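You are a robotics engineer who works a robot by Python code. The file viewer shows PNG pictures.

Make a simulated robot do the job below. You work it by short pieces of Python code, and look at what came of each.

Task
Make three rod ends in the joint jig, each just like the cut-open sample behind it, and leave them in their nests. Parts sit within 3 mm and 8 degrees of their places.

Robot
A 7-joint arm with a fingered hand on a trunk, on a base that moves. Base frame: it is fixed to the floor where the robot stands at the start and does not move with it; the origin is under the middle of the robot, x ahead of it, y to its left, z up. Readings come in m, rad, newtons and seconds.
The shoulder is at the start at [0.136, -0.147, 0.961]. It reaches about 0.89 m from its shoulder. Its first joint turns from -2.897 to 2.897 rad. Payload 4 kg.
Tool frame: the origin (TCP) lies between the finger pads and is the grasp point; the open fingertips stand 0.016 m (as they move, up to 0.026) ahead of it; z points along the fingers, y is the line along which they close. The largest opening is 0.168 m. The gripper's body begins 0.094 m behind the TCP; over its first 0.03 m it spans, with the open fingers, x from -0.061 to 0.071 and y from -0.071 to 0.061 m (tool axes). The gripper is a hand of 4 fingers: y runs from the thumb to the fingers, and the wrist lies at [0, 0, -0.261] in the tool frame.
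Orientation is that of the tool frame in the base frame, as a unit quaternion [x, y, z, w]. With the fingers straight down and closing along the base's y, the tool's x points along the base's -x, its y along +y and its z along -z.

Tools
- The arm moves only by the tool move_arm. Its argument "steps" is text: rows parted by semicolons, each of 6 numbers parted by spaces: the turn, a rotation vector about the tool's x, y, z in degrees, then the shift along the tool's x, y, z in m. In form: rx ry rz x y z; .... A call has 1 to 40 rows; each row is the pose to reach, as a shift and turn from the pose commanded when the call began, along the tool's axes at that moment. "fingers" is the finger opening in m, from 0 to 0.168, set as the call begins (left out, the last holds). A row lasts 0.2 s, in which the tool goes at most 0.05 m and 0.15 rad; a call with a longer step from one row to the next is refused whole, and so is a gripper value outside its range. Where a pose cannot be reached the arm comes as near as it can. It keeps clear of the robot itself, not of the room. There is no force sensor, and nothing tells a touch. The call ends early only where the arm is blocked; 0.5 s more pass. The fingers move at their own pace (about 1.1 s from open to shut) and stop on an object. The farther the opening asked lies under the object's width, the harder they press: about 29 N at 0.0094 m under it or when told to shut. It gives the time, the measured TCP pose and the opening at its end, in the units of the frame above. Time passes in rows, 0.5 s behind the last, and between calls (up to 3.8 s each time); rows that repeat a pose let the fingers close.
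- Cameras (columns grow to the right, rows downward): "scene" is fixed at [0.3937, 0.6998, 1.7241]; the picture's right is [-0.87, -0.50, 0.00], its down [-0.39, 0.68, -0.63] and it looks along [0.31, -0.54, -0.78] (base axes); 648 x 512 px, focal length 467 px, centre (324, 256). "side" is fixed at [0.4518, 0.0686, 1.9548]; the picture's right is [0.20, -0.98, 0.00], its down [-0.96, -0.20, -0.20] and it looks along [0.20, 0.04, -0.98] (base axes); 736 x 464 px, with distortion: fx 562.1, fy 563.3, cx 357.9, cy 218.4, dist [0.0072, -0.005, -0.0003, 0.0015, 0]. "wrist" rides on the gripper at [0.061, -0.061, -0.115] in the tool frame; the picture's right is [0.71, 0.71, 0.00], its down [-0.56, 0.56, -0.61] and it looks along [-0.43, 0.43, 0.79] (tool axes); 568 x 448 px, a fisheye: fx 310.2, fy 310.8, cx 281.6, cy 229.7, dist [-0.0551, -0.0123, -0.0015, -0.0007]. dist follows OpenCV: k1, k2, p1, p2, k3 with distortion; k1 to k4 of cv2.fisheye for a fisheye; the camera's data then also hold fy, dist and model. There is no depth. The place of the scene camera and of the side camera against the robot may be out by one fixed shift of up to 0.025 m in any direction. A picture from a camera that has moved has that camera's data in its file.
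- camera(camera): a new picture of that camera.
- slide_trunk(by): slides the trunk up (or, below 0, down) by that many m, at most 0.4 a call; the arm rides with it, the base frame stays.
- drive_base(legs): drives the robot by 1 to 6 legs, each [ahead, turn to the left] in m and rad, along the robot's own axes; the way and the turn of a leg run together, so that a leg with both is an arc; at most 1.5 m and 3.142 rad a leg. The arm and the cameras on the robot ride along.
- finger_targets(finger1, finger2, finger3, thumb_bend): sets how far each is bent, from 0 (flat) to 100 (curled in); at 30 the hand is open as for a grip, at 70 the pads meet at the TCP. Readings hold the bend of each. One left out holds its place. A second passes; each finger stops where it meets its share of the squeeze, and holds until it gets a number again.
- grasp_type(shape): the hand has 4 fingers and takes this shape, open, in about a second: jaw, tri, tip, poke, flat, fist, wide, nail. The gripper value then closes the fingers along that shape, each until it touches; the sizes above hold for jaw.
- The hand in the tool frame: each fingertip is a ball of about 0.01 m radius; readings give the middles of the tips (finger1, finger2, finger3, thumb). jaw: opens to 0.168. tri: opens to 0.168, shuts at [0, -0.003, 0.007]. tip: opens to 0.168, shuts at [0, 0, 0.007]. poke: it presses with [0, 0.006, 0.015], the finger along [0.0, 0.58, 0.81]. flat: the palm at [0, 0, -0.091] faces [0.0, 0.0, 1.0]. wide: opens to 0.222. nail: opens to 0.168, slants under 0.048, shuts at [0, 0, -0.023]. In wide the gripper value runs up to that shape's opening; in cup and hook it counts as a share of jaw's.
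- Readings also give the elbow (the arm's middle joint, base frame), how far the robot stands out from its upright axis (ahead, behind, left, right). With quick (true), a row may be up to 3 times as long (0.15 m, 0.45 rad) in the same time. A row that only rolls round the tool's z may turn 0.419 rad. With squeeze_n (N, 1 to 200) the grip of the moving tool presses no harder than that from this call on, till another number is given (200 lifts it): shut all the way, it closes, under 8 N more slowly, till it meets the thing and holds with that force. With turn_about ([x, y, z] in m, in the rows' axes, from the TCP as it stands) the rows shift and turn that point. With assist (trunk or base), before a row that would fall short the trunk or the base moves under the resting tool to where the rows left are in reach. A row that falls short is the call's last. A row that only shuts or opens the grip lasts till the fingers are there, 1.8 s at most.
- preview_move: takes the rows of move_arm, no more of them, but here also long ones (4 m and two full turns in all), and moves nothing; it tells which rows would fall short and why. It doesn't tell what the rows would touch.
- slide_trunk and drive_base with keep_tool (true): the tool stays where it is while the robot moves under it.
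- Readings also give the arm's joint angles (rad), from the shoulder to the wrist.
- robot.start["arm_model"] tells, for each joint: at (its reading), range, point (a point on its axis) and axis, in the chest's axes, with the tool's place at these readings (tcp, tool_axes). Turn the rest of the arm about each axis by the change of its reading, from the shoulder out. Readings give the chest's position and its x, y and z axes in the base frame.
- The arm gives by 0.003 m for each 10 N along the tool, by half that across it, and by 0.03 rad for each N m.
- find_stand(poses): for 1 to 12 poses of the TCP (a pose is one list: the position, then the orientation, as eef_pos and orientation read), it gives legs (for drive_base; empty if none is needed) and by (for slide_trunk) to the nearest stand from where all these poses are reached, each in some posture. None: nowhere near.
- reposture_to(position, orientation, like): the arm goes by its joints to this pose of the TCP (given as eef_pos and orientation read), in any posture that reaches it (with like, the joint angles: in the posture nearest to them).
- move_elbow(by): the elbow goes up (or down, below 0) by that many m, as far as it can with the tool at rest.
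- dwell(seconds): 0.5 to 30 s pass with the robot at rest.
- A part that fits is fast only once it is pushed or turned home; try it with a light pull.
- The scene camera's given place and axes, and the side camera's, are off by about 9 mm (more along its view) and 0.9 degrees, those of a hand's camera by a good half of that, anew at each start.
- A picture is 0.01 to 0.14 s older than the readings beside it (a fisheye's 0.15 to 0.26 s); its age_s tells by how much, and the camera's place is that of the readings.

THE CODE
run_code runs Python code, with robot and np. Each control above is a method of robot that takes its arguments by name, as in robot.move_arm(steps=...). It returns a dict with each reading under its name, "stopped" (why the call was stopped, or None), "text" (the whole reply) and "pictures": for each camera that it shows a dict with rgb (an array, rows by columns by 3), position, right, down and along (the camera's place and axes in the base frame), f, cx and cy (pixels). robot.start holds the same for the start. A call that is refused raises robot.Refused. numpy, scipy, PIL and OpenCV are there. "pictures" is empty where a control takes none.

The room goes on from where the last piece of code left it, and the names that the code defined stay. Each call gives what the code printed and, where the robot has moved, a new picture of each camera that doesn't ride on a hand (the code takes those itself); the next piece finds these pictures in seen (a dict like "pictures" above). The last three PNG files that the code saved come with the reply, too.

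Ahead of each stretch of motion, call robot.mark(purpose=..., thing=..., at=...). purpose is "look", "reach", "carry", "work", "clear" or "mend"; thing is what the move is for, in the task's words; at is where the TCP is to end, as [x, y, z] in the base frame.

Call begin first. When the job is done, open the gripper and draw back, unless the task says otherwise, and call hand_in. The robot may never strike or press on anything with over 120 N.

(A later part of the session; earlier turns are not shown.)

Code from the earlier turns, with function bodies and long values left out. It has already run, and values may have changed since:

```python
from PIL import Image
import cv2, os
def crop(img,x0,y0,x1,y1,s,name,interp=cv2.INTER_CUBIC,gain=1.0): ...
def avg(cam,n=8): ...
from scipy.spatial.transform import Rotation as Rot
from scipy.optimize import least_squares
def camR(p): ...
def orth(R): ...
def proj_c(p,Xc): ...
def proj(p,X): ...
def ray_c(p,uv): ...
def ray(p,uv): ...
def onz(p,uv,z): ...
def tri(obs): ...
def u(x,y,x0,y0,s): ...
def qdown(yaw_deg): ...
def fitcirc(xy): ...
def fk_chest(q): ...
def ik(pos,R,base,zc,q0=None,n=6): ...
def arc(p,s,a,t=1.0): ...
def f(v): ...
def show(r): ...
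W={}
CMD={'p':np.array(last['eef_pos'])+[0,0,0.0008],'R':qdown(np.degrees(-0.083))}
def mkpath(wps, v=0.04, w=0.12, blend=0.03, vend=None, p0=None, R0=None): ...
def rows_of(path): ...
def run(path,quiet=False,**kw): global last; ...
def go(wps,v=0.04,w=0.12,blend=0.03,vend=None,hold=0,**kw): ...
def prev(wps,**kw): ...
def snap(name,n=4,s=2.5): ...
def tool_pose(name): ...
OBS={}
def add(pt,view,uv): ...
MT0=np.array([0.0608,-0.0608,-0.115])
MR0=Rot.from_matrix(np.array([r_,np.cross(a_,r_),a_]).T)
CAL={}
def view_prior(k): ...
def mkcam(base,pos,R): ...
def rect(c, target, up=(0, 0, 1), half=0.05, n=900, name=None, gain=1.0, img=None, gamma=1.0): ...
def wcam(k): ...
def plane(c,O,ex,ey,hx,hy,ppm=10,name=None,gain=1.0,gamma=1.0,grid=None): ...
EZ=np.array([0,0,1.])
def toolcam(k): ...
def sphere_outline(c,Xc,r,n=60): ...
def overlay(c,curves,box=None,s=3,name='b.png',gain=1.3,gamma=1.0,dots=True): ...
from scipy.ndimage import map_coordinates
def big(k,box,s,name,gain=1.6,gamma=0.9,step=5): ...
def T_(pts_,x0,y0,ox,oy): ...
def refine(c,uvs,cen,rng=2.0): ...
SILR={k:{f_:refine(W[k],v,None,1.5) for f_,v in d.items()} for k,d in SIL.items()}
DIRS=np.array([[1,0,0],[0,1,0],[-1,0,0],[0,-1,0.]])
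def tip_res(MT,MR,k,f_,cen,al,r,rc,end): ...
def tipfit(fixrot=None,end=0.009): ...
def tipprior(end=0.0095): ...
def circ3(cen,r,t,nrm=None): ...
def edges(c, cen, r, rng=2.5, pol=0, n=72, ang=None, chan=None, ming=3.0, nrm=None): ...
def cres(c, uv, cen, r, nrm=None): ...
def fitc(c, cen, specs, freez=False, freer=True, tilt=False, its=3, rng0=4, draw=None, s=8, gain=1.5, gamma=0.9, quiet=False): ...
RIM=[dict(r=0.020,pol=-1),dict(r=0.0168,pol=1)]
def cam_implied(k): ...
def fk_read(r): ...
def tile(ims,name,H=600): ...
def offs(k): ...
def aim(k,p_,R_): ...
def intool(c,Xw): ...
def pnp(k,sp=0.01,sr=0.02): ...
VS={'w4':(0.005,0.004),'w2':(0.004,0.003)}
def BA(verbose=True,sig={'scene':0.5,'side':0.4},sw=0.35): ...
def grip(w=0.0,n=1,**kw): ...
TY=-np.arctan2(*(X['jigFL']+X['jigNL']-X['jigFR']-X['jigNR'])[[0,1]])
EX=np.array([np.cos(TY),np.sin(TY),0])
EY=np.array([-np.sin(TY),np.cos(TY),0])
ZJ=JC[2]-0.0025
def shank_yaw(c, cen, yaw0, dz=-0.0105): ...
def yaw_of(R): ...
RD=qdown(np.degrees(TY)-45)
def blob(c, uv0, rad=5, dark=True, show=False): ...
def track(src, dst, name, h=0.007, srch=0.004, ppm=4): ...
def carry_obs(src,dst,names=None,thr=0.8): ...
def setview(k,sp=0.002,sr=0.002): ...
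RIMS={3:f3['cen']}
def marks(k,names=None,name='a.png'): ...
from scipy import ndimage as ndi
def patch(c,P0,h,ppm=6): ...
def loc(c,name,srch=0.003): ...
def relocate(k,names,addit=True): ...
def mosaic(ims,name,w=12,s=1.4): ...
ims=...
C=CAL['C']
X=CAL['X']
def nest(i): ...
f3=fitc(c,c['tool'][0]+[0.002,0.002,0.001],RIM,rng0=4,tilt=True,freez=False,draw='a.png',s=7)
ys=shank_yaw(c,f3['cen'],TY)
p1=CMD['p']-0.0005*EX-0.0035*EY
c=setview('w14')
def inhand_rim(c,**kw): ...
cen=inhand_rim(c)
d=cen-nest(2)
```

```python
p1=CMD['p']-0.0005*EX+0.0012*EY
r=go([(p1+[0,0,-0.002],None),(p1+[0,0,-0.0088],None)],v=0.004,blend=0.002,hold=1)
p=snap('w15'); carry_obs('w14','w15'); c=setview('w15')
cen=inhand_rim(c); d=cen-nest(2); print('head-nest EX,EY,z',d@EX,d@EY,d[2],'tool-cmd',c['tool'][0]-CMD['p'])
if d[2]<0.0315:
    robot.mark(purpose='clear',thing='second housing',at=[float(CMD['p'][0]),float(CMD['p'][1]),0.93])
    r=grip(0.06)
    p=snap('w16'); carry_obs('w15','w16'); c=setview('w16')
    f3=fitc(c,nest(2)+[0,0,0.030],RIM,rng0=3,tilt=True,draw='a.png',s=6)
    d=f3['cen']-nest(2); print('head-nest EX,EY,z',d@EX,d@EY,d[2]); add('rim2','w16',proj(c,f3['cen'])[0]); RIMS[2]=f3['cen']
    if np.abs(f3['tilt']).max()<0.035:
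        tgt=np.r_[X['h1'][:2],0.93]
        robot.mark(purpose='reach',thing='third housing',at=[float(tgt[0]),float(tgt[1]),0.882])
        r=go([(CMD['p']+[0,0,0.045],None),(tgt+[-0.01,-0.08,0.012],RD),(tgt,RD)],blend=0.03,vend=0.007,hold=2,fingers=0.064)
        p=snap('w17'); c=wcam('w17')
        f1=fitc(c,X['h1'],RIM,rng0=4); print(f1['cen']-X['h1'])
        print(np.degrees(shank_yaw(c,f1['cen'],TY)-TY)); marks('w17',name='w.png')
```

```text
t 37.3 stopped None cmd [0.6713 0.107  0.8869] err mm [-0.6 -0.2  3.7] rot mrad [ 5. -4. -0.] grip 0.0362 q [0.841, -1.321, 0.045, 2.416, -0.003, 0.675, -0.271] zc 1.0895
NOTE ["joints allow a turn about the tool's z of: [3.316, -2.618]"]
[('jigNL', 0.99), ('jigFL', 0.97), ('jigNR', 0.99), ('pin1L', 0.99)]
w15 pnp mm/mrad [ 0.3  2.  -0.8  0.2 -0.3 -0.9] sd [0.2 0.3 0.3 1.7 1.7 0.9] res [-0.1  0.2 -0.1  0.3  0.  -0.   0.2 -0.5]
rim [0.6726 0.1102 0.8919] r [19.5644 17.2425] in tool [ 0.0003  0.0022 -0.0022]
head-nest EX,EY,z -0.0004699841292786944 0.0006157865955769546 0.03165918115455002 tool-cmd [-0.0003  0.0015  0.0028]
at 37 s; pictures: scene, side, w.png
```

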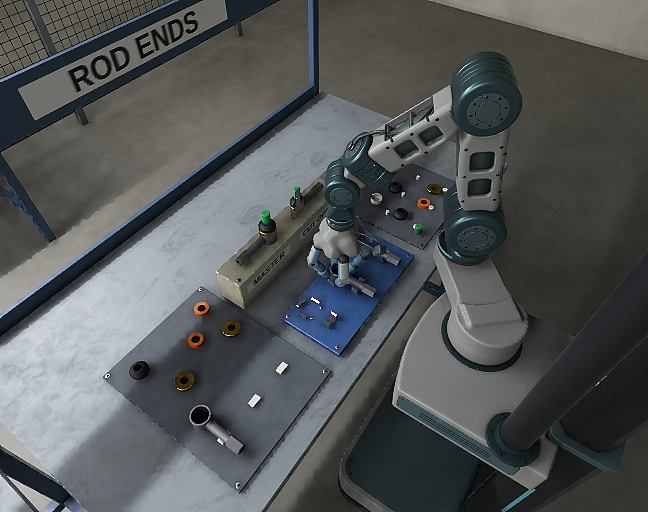

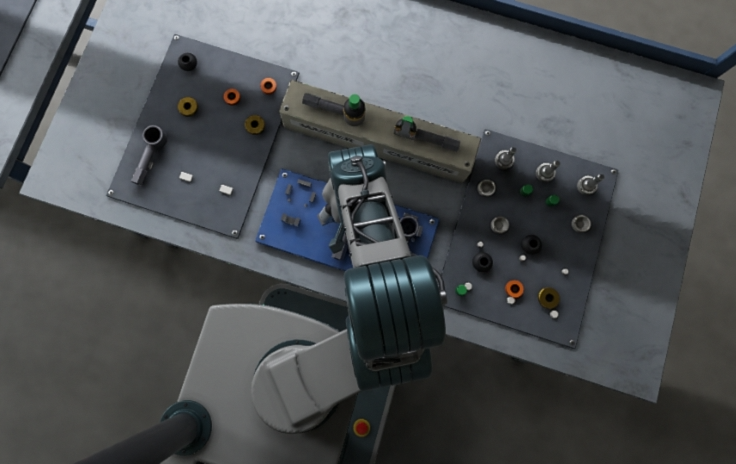

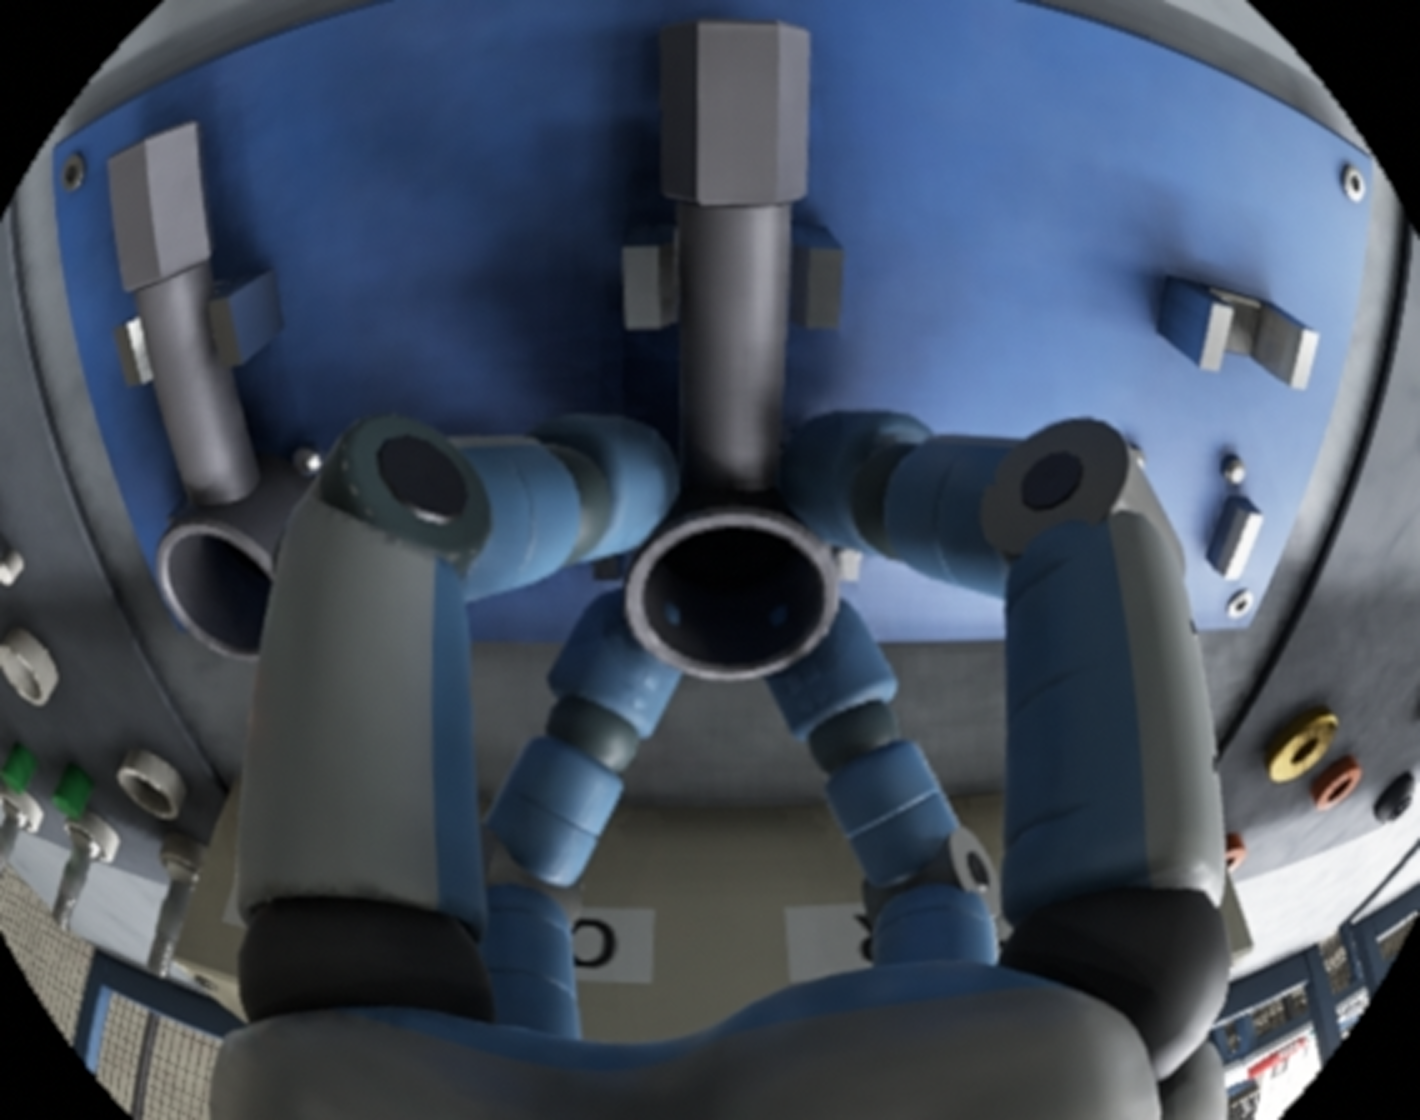

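```python
robot.mark(purpose='clear',thing='second housing',at=[float(CMD['p'][0]),float(CMD['p'][1]),0.93])
r=grip(0.06)
p=snap('w16'); carry_obs('w15','w16'); c=setview('w16')
f3=fitc(c,nest(2)+[0,0,0.0305],RIM,rng0=3,tilt=True,draw='a.png',s=6)
d=f3['cen']-nest(2); print('head-nest EX,EY,z',d@EX,d@EY,d[2]); add('rim2','w16',proj(c,f3['cen'])[0]); RIMS[2]=f3['cen']
if np.abs(f3['tilt']).max()<0.035:
    tgt=np.r_[X['h1'][:2],0.93]
    robot.mark(purpose='reach',thing='third housing',at=[float(tgt[0]),float(tgt[1]),0.882])
    r=go([(CMD['p']+[0,0,0.048],None),(tgt+[-0.01,-0.08,0.012],RD),(tgt,RD)],blend=0.03,vend=0.007,hold=2,fingers=0.064)
    p=snap('w17'); c=wcam('w17')
    f1=fitc(c,X['h1'],RIM,rng0=4); print(f1['cen']-X['h1'])
    print(np.degrees(shank_yaw(c,f1['cen'],TY)-TY)); marks('w17',name='w.png')
```

```text
t 38.5 stopped None cmd [0.6713 0.107  0.8869] err mm [-1.  -0.5  1.8] rot mrad [ 3.  1. -0.] grip 0.0628 q [0.84, -1.318, 0.054, 2.412, -0.005, 0.675, -0.272] zc 1.0895
NOTE ["joints allow a turn about the tool's z of: [3.316, -2.618]"]
tips [[0.0401, 0.0004, 0.0064], [-0.0003, 0.04, 0.0057], [-0.0382, -0.0003, 0.0057], [0.0002, -0.0399, 0.0054]] [56.0, 55.0, 56.0, 55.0]
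[('jigNL', 0.99), ('jigFL', 0.82), ('jigNR', 0.99), ('pin1L', 1.0)]
w16 pnp mm/mrad [-0.   2.  -0.4  0.8 -0.4 -1. ] sd [0.2 0.3 0.3 1.7 1.7 0.9] res [ 0.   0.1 -0.3  0.4  0.1  0.   0.3 -0.4]
centre [0.6717 0.1097 0.8907] r mm [19.18 16.97] tilt deg [-0.1  0.5] n 124 inl 106 med 0.15
head-nest EX,EY,z -0.0012652037730068514 5.002269604158344e-07 0.030499999989338944
t 42.2 stopped None cmd [0.7383 0.5279 0.93  ] err mm [ 0.3 -1.2  1.7] rot mrad [-3. -1.  2.] grip 0.0656 q [-0.077, -1.028, 0.625, 1.382, 0.003, 1.134, 0.34] zc 1.0893
NOTE ["joints allow a turn about the tool's z of: [2.618, -3.316]"]
centre [0.7393 0.5275 0.8824] r mm [19.42 16.7 ] tilt deg [-0.  0.] n 143 inl 116 med 0.19
[ 0.001  -0.0004 -0.    ]
shank [[36.0, -0.5, 17.6], [42.0, -0.4, 17.9], [48.0, -0.3, 17.6], [54.0, 1.2, 19.8], [60.0, 1.1, 19.7], [74.0, -0.2, 22.4], [80.0, -0.2, 22.3], [86.0, 0.1, 22.2], [92.0, -1.6, 25.6]]
0.22788094124527528
at 42 s; pictures: scene, side, a.png, w.png
```

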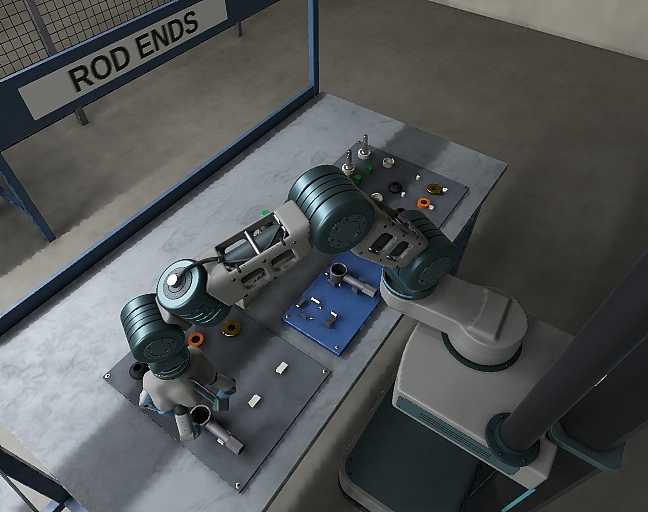

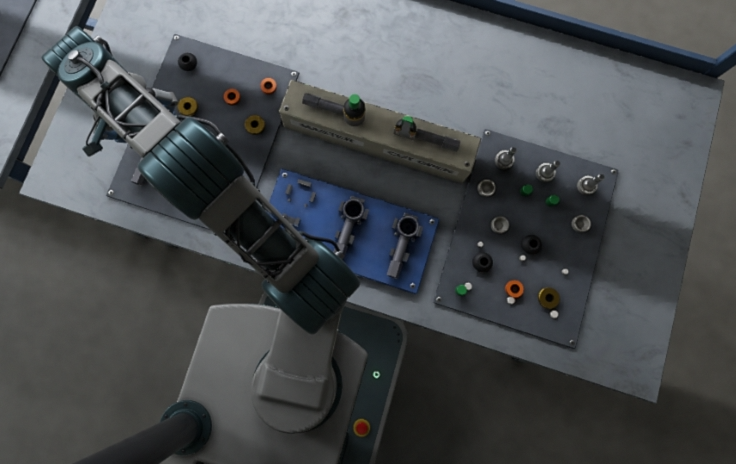

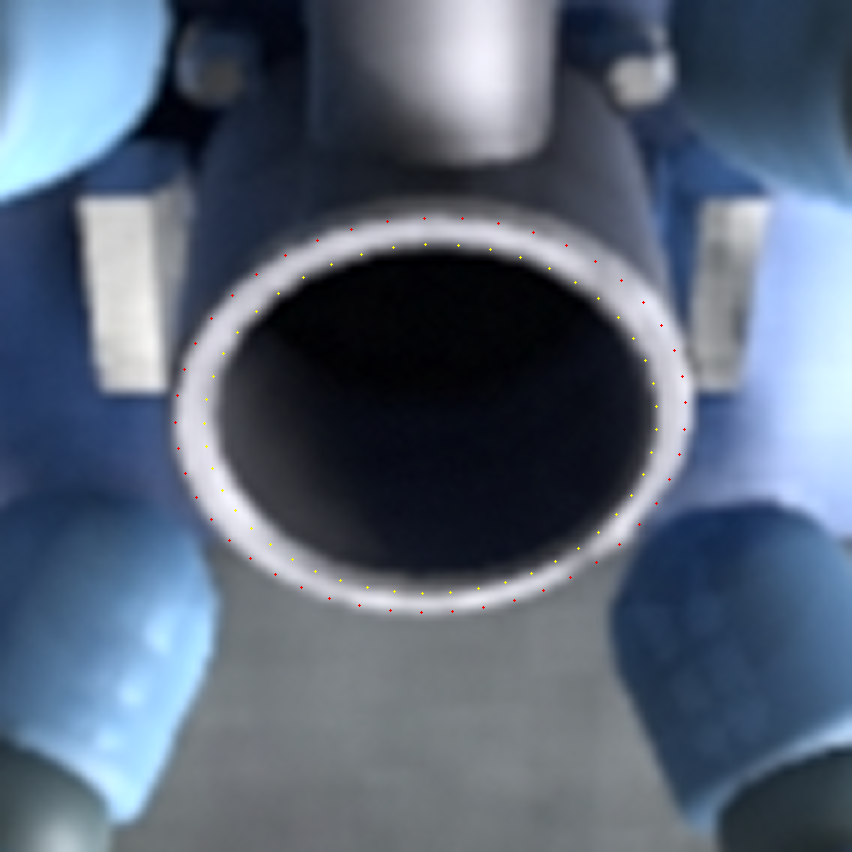

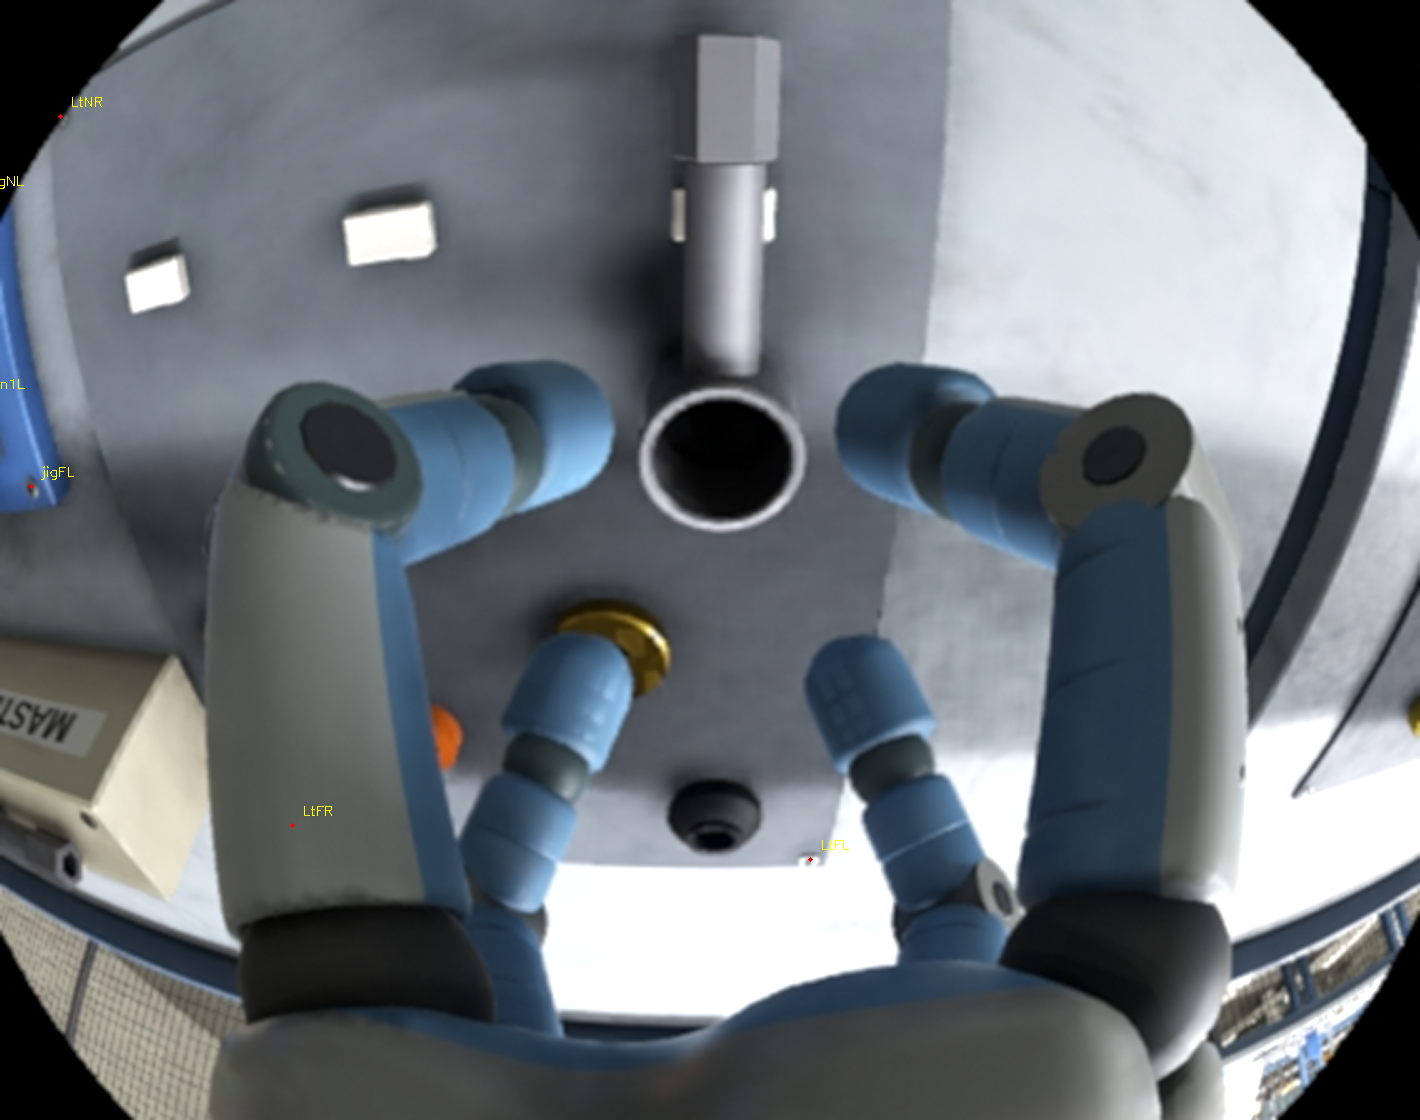

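```python
add('h1','w17',proj(c,f1['cen'])[0])
for k,xy in {'jigFL':(33,488),'LtFL':(809,861),'blockL':(89,821),'boot3':(714,841)}.items(): add(k,'w17',u(*xy,0,0,2.5))
VS['w17']=(0.002,0.002)
hc=f1['cen']; dp,dR=offs('w17'); print(dp)
p1=np.r_[hc[:2],0.8825]-dp*np.array([0.7,0.7,0.3]); R1=qdown(np.degrees(TY)-45)
r=go([(p1+[0,0,0.025],R1),(p1,R1)],v=0.02,blend=0.012,fingers=0.056,hold=1)
p=snap('w18'); c=wcam('w18')
cen=inhand_rim(c); rel=cen-c['tool'][0]; print('rel',rel)
assert np.hypot(*rel[:2])<0.003
r=grip(0.0)
Rp=qdown(np.degrees(TY)-45.3)
tgt=nest(1)+[0,0,0.031+0.013]-0.0015*EY-rel
robot.mark(purpose='carry',thing='third housing',at=[float(x) for x in nest(1)+[0,0,0.03]])
r=go([(CMD['p']+[0,0,0.045],None),(tgt+[0.002,0.012,0.024],Rp),(tgt,Rp)],blend=0.025,vend=0.007,hold=2); print(r['fingertips'])
p=snap('w19'); c=wcam('w19'); cen=inhand_rim(c); marks('w19',name='w.png')
```

```text
[ 0.0002 -0.001   0.0014]
t 43.6 stopped None cmd [0.7392 0.5282 0.8821] err mm [-2.2  0.3  0.3] rot mrad [-3. -1.  2.] grip 0.0564 q [-0.023, -1.093, 0.735, 1.386, 0.002, 1.021, 0.354] zc 1.0927
NOTE ["joints allow a turn about the tool's z of: [2.618, -3.316]"]
rim [0.7397 0.529  0.8794] r [18.6921 16.4724] in tool [-0.0012  0.0014  0.0028]
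rel [ 0.0019  0.     -0.0028]
t 45.0 stopped None cmd [0.7392 0.5282 0.8821] err mm [-2.1  1.2  0.2] rot mrad [-3. -1.  2.] grip 0.0364 q [-0.021, -1.093, 0.735, 1.388, 0.002, 1.019, 0.353] zc 1.0927
NOTE ["joints allow a turn about the tool's z of: [2.618, -3.316]"]
tips [[0.0289, 0.0, 0.0069], [-0.0007, 0.0243, 0.0067], [-0.0254, -0.0006, 0.0068], [0.0003, -0.0285, 0.0057]] [61.0, 62.0, 63.0, 60.0]
t 48.7 stopped None cmd [0.6829 0.2175 0.907 ] err mm [ 0.7  0.6 -0.5] rot mrad [-2.  1. -1.] grip 0.0376 q [0.677, -1.466, 0.141, 2.222, 0.003, 0.778, 0.031] zc 1.0911
NOTE ["joints allow a turn about the tool's z of: [2.967, -2.967]"]
[[0.027, 0.0004, 0.0061], [0.0002, 0.0237, 0.0066], [-0.0227, -0.0001, 0.0056], [0.0008, -0.0264, 0.0045]]
rim [0.6834 0.2189 0.9079] r [19.3124 17.1531] in tool [ 0.      0.0011 -0.0012]
at 49 s; pictures: scene, side, w.png
```

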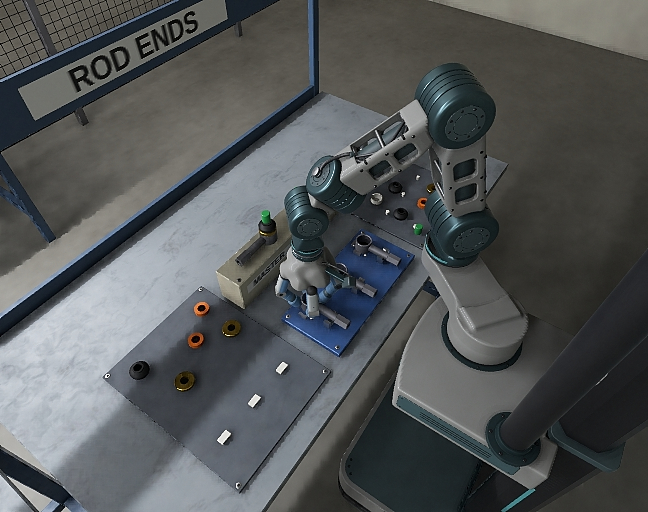

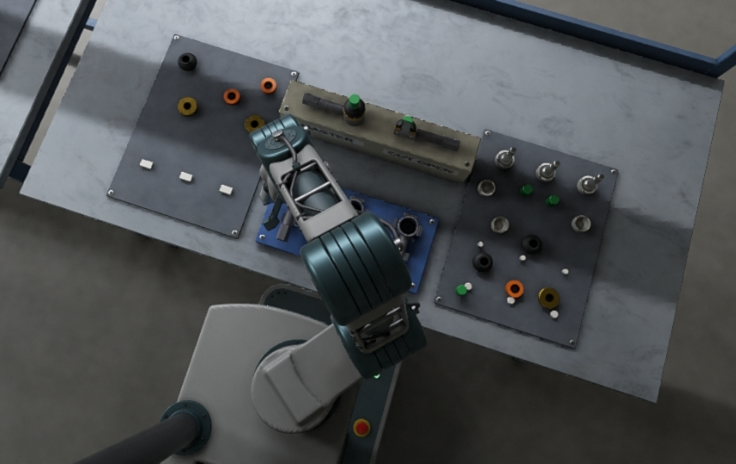

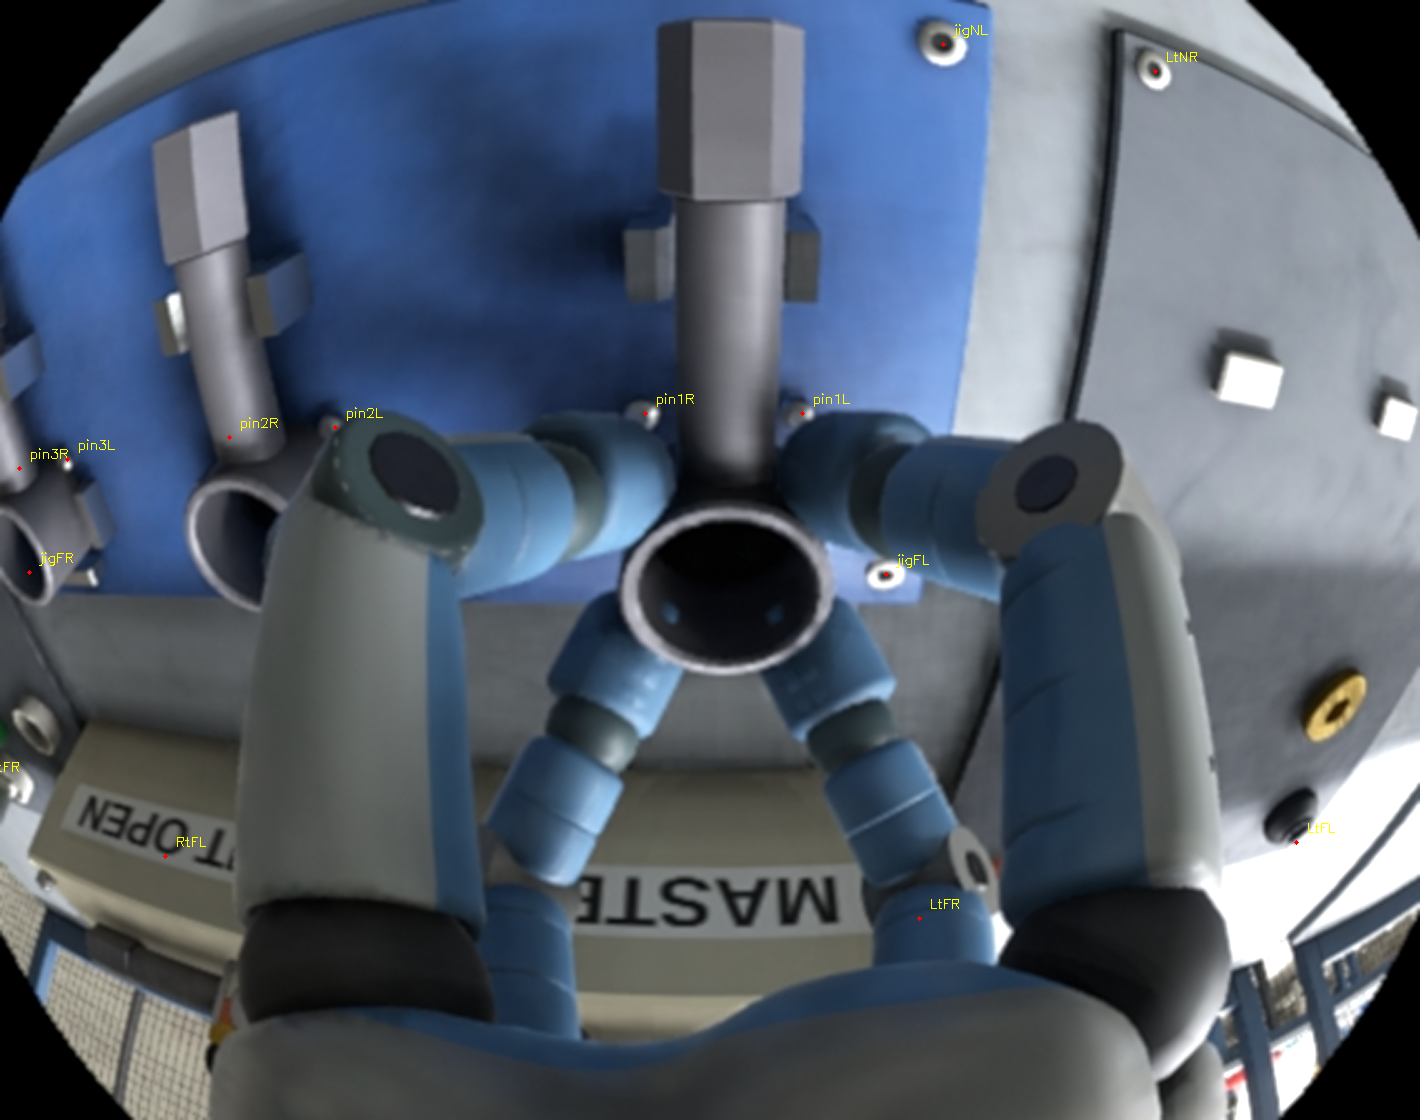

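```python
for k,xy in {'jigNL':(942,43),'LtNR':(1155,69),'jigFL':(884,575),'pin1R':(643,414),'pin1L':(799,413),'brassL1':(1338,709)}.items(): add(k,'w19',u(*xy,0,0,2.5))
c=setview('w19'); cen=inhand_rim(c); d=cen-nest(1); print('head-nest EX,EY,z',d@EX,d@EY,d[2],'tool-cmd',c['tool'][0]-CMD['p'])
print(np.degrees(shank_yaw(c,cen,TY)-TY))
p1=CMD['p']-(d@EX+0.0002)*EX-0.8*(d@EY)*EY
dz=d[2]-0.0305
r=go([(p1+[0,0,-0.004],None),(p1+[0,0,-dz-0.0012],None)],v=0.005,blend=0.002,vend=0.002,hold=1)
p=snap('w20'); carry_obs('w19','w20'); c=setview('w20')
cen=inhand_rim(c); d=cen-nest(1); print('head-nest EX,EY,z',d@EX,d@EY,d[2],'tool-cmd',c['tool'][0]-CMD['p'])
```

```text
w19 pnp mm/mrad [ 0.3  0.5 -0.6  1.  -1.4 -0.4] sd [0.2 0.1 0.3 1.6 1.7 1.1] res [-0.3 -0.3  0.3 -0.1 -0.2  0.3 -0.1 -0.3  0.3  0.2 -0.   0.3]
rim [0.6837 0.2195 0.9074] r [19.3264 17.1581] in tool [ 0.0001  0.001  -0.0013]
head-nest EX,EY,z -0.0013154803166659105 0.0003818656703294003 0.04720576877115057 tool-cmd [-0.      0.0013 -0.0009]
shank [[36.0, 1.3, 14.7], [42.0, -0.1, 16.8], [48.0, 0.0, 16.7], [54.0, 0.0, 17.1], [60.0, 0.1, 17.1], [74.0, -0.0, 22.0], [80.0, 0.1, 21.8], [86.0, 0.0, 21.7], [92.0, 0.0, 21.5]]
-0.0596831036594025
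t 50.7 stopped None cmd [0.684  0.217  0.8891] err mm [0.3 0.6 1.5] rot mrad [-3. -1.  0.] grip 0.0376 q [0.677, -1.457, 0.185, 2.236, 0.002, 0.723, 0.024] zc 1.0912
NOTE ["joints allow a turn about the tool's z of: [2.967, -2.967]"]
[('jigNL', 0.99), ('jigFL', 0.8), ('LtNR', 0.99), ('pin1R', 0.22), ('pin1L', 0)]
w20 pnp mm/mrad [-0.  -0.3  0.4  0.  -0.1 -1. ] sd [0.2 0.4 0.9 2.  2.  1.9] res [-0.  -0.4 -0.1  0.5]
rim [0.6856 0.218  0.8913] r [19.2434 17.0325] in tool [-0.0004  0.0016 -0.0006]
head-nest EX,EY,z 0.0007308011520351875 -0.0008898539309000951 0.031085922893859474 tool-cmd [0.0001 0.0002 0.0015]
at 51 s; pictures: scene, side, w.png
```

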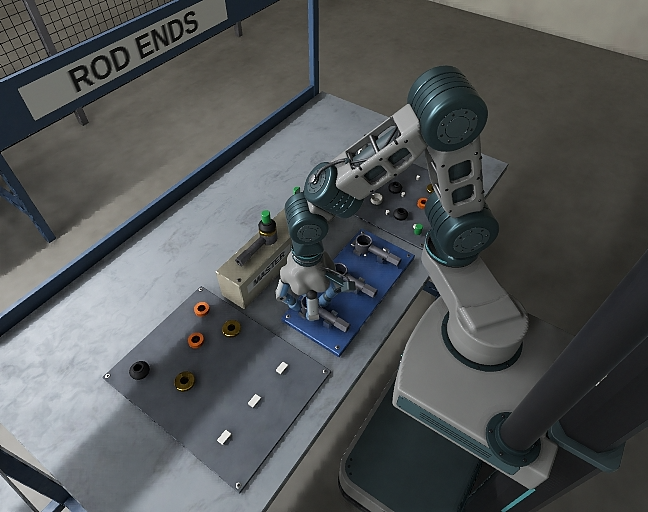

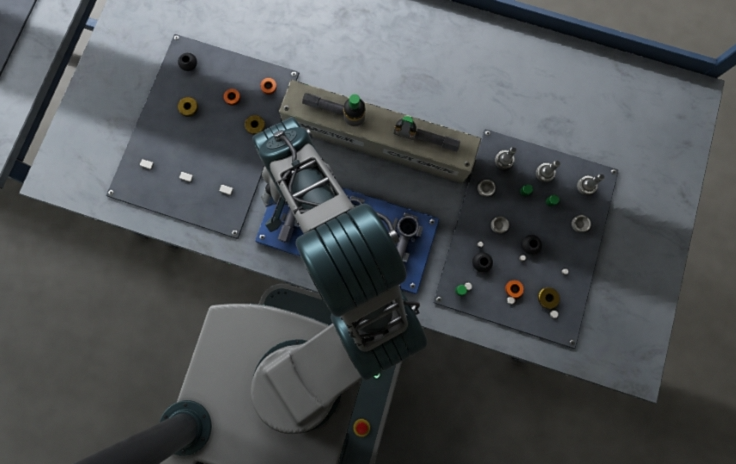

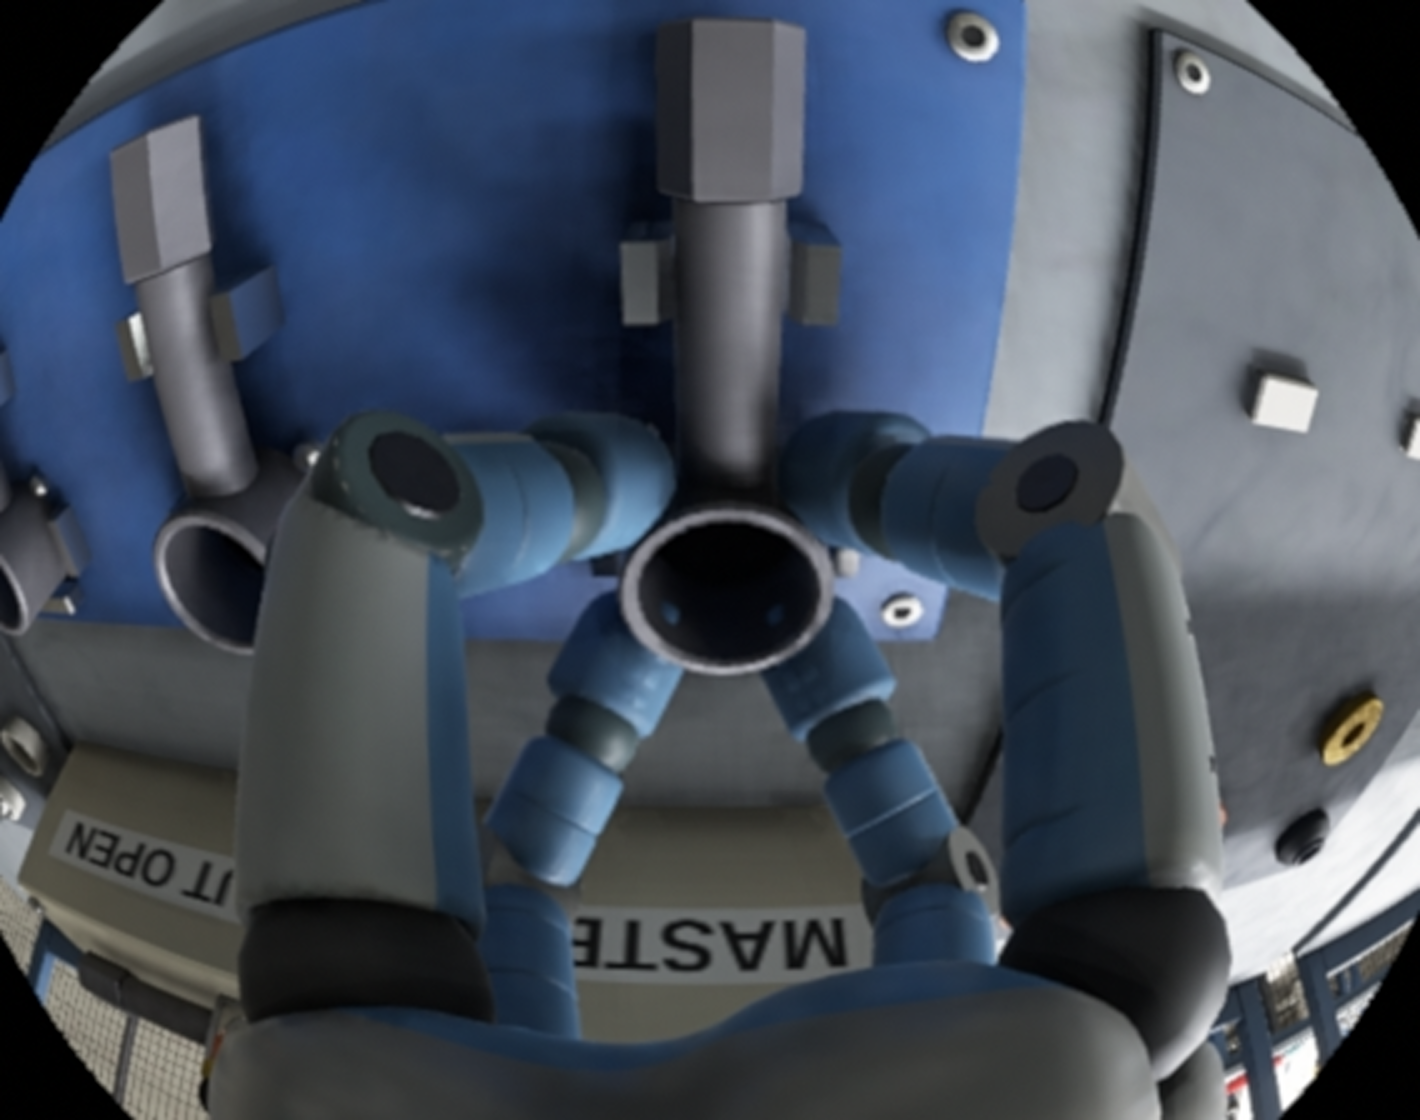

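```python
add('jigFL','w20',u(901,610,0,0,2.5)); add('pin3L','w20',u(40,487,0,0,2.5))
robot.mark(purpose='clear',thing='third housing',at=[float(CMD['p'][0]),float(CMD['p'][1]),0.93])
r=grip(0.06)
p=snap('w21'); carry_obs('w20','w21'); c=setview('w21')
f3=fitc(c,nest(1)+[0,0,0.0305],RIM,rng0=3,tilt=True,draw='a.png',s=6)
d=f3['cen']-nest(1); print('head-nest EX,EY,z',d@EX,d@EY,d[2]); add('rim1','w21',proj(c,f3['cen'])[0]); RIMS[1]=f3['cen']
assert np.abs(f3['tilt']).max()<0.035
tgt=np.r_[X['seat2'][:2],0.912]
robot.mark(purpose='reach',thing='first lower seat',at=[float(tgt[0]),float(tgt[1]),0.87])
r=go([(CMD['p']+[0,0,0.048],None),(np.array([0.665,-0.09,0.94]),RD),(tgt+[0,0,0.02],RD),(tgt,RD)],blend=0.03,vend=0.007,hold=2,fingers=0.054)
p=snap('w22'); c=wcam('w22'); marks('w22',names=[n for n in X if n[:3] in('peg','Rt','RtN','RtF','sea','cap','boo','stu','jig','ora','bra')],name='w.png')
# depth of the pads that showed through the housing wall
ct=toolcam('w6')
for q in (u(669,608,0,0,2.5),u(770,608,0,0,2.5)):
    dd=ray(ct,q)[0]; ts=np.linspace(0.14,0.18,400); Q=ct['position']+np.outer(ts,dd); i=np.abs(np.hypot(Q[:,0],Q[:,1])-0.0165).argmin(); print(Q[i])
```

```text
t 51.8 stopped None cmd [0.684  0.217  0.8891] err mm [ 0.9 -0.6  1.2] rot mrad [0. 0. 0.] grip 0.0592 q [0.677, -1.454, 0.187, 2.234, 0.0, 0.724, 0.023] zc 1.0911
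NOTE ["joints allow a turn about the tool's z of: [2.967, -2.967]"]
tips [[0.0399, -0.0001, 0.0068], [0.0006, 0.0389, 0.0068], [-0.0397, -0.0003, 0.0061], [-0.0002, -0.0393, 0.0075]] [56.0, 56.0, 56.0, 56.0]
[('jigNL', 0.98), ('jigFL', 0.97), ('LtNR', 0.99), ('pin3L', 0.99)]
w21 pnp mm/mrad [-0.7  0.4 -0.3  1.2 -1.4 -3.8] sd [0.2 0.2 0.3 1.5 1.8 1. ] res [-0.2 -0.2  0.4  0.3 -0.2  0.5 -0.3 -0.6]
centre [0.6854 0.2178 0.8907] r mm [19.34 17.03] tilt deg [-0.2  0.4] n 121 inl 104 med 0.17
head-nest EX,EY,z 0.0005527202172425865 -0.001116979385964038 0.030499999992723792
t 55.6 stopped None cmd [ 0.7054 -0.1751  0.912 ] err mm [0.1 1.3 0.4] rot mrad [-4. -3.  6.] grip 0.0551 q [1.25, -0.902, 0.339, 1.918, 0.005, 0.883, -1.115] zc 1.0914
NOTE ["joints allow a turn about the tool's z of: [4.363, -1.92]"]
[-0.0164  0.0017  0.0103]
[-0.0019  0.0164  0.0106]
at 56 s; pictures: scene, side, a.png, w.png
```

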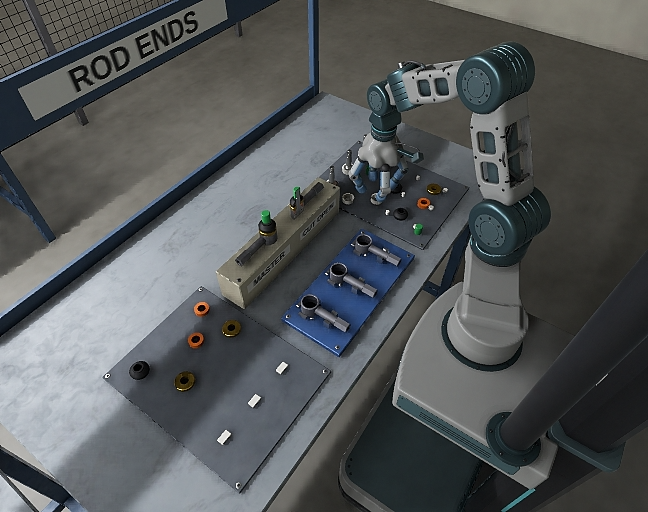

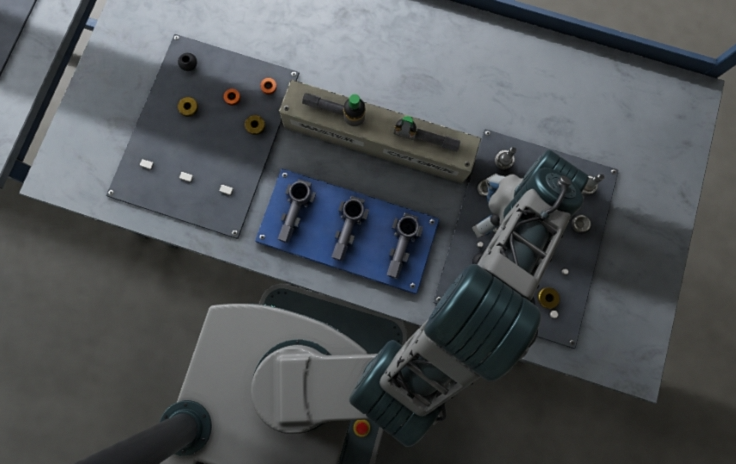

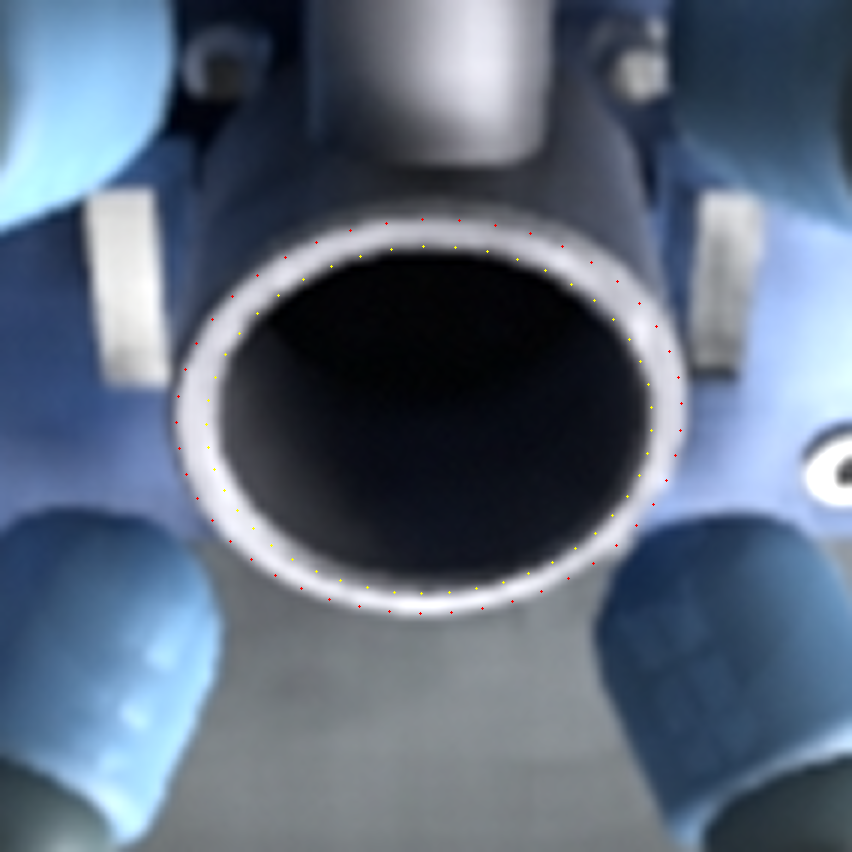

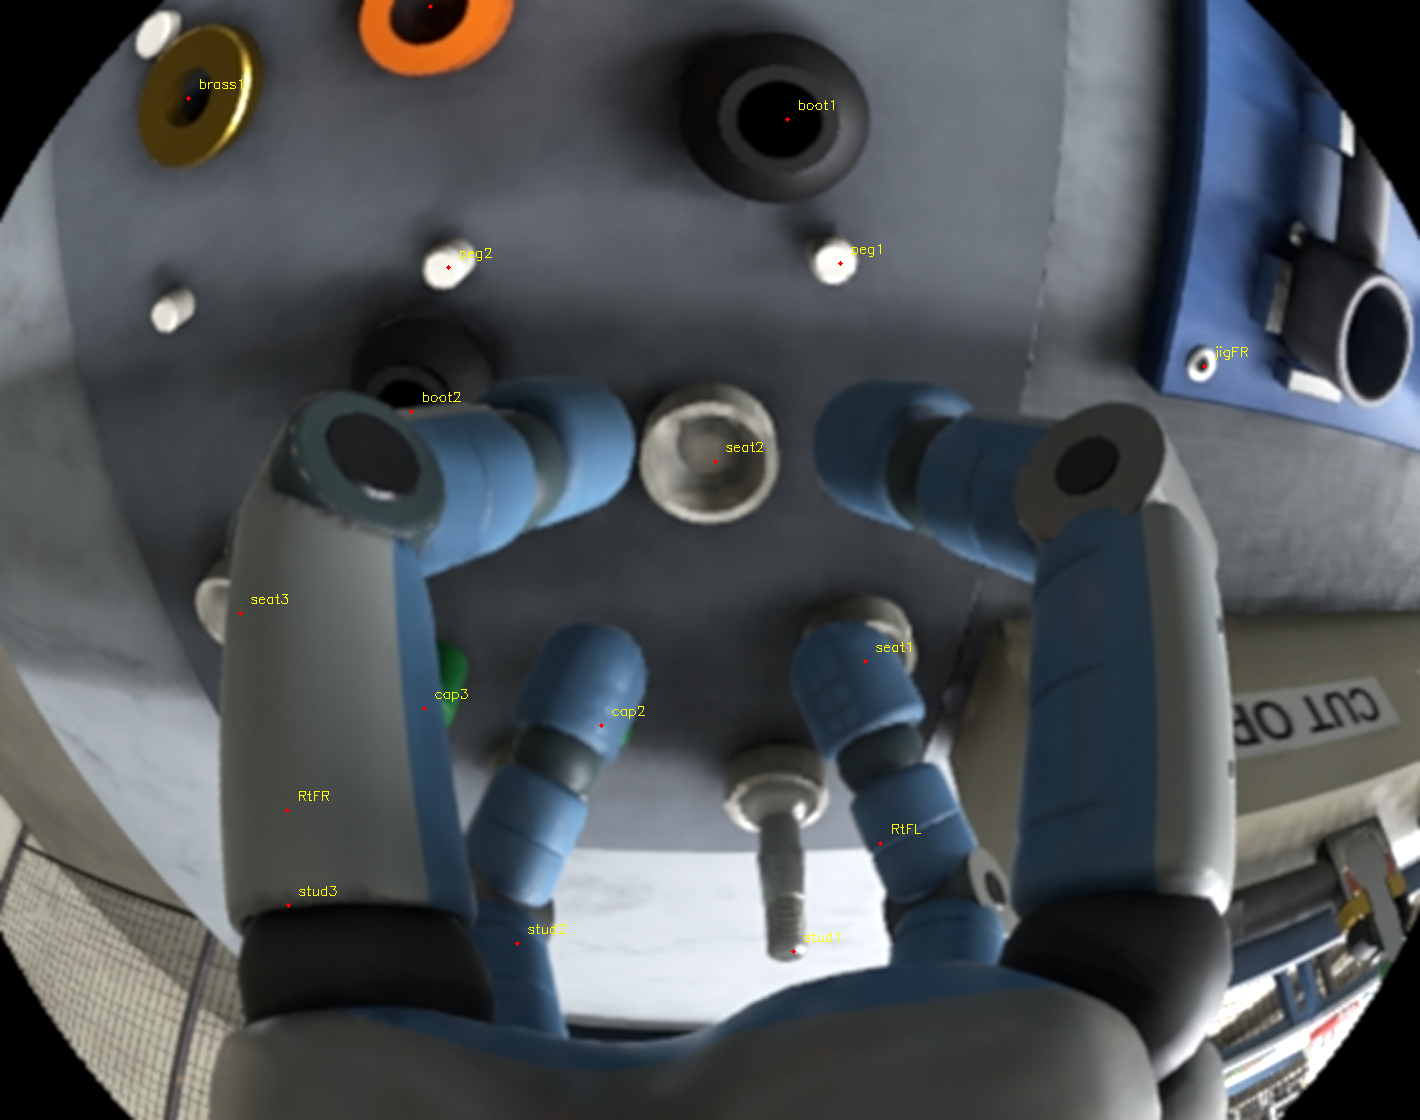

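```python
def tipbody(cen,f_,al,r,rc,end,off):
    ax=np.cos(al)*EZ+np.sin(al)*DIRS[f_]; out=np.cos(al)*DIRS[f_]-np.sin(al)*EZ
    return cen+off*out,ax
def tipdist(MT,d,cen,ax,r,rc,end):
    t0=(cen-MT)@d.T; ts=t0[:,None]+np.linspace(-0.03,0.02,201)[None]
    Q=MT+d[:,None]*ts[...,None]-cen; h=Q@ax; rad=np.linalg.norm(Q-h[...,None]*ax,axis=2)
    dist=np.hypot(np.maximum(h-(end-rc),0),np.maximum(rad-(r-rc),0)); j=dist.argmin(1)
    return (dist.min(1)-rc)/t0*310, h[np.arange(len(d)),j]
def autosil(k,f_,al,rng=5):
    c_=toolcam(k); cen=np.array(W[k]['r']['fingertips'][f_]); q0=proj(c_,cen)[0]; im=W[k]['rgbf']
    blue=(im[...,2]+6)/(im[...,0]+6); ax=np.cos(al)*EZ+np.sin(al)*DIRS[f_]
    d0=proj(c_,cen+0.005*ax)[0]-q0; a0=np.arctan2(d0[1],d0[0]); out=[]
    D=np.linalg.norm(cen-c_['position']); R0=0.0105/D*310
    for a in a0+np.radians(np.arange(-100,101,10)):
        n=np.array([np.cos(a),np.sin(a)]); s=np.arange(R0-8,R0+10,0.05); P_=q0+np.outer(s,n)
        pr=np.stack([map_coordinates(im[...,ch],[P_[:,1],P_[:,0]],order=3) for ch in range(3)],1)
        b=(pr[:,2]+6)/(pr[:,0]+6); g=-np.gradient(ndi.gaussian_filter1d(b,8)); j=g.argmax()
        if 30<j<len(s)-30 and b[j-30]>1.3 and b[j+30]<1.3:
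            A_,B_=pr[j-30],pr[j+30]; t=((pr[j-30:j+31]-A_)@(B_-A_))/((B_-A_)@(B_-A_)); jj=np.abs(t-0.5).argmin(); out.append(P_[j-30+jj])
    return np.array(out)
ims=[]
for k in ('w3','w11','w12','w17','w22'):
    SILR[k]={f_:autosil(k,f_,-0.4) for f_ in range(4)}
    if k in('w11','w22'): ims.append(overlay(W[k],[SILR[k][f_] for f_ in range(4)],box=(180,130,400,320),s=4,name=None,gain=1.8))
Image.fromarray(np.hstack(ims)).save('a.png')
KS=list(SILR); FT={k:np.array(W[k]['r']['fingertips']) for k in KS}
def tipfit2(end=0.0095):
    n=len(KS)
    def res(x,det=False):
        MT=MT0+x[:3]; MR=MR0*Rot.from_rotvec(x[3:6]); out=[]
        for j,k in enumerate(KS):
            for f_ in range(4):
                if not len(SILR[k][f_]): continue
                cen=DIRS[f_]*(FT[k][f_]@DIRS[f_]+x[9+n+4*j+f_])+EZ*FT[k][:,2].mean()
                cen,ax=tipbody(cen,f_,x[9+j],x[6],x[7],end,x[8])
                out.append(tipdist(MT,MR.apply(ray_c(W[k],SILR[k][f_])),cen,ax,x[6],x[7],end)[0]/0.6)
        out.append(x[9+n:]/0.0005); out.append((x[3:6]-CAL['x'][3:6])/0.003)
        return np.concatenate(out)
    s=least_squares(res,np.r_[CAL['x'][:6],0.0115,0.0095,0.0,0.27,0.07,[-0.4]*(n-2),np.zeros(4*n)],x_scale=1e-3,loss='soft_l1')
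    cov=np.linalg.inv(s.jac.T@s.jac)
    print((s.x[:9]*1000).round(2),s.x[9:9+n],'rms',np.sqrt(np.mean(s.fun**2)),'\n sd',(np.sqrt(np.diag(cov))[:9]*1000).round(2),(s.x[9+n:]*1000).round(1)); return s.x,cov
xt2,cv2_=tipfit2()
```

```text
[ 1.39 -6.4   0.55 13.53  1.   -5.05 12.32 11.02  3.08] [ 0.2842  0.0768 -0.4118 -0.4178 -0.6065 -0.5279 -0.5198] rms 0.9117517442765535 
 sd [0.43 0.45 0.67 1.91 2.32 1.03 0.08 0.33 0.29] [ 0.7  0.1  0.9 -0.2  0.8 -0.1  0.1  0.9 -0.3 -0.2 -0.7 -0.5 -0.2  0.6  0.6 -0.2  0.   1.1 -0.3 -0.7 -0.6  0.1 -0.9 -1.2 -0.6 -0.2 -0.7 -1.7]
at 56 s; pictures: a.png
```

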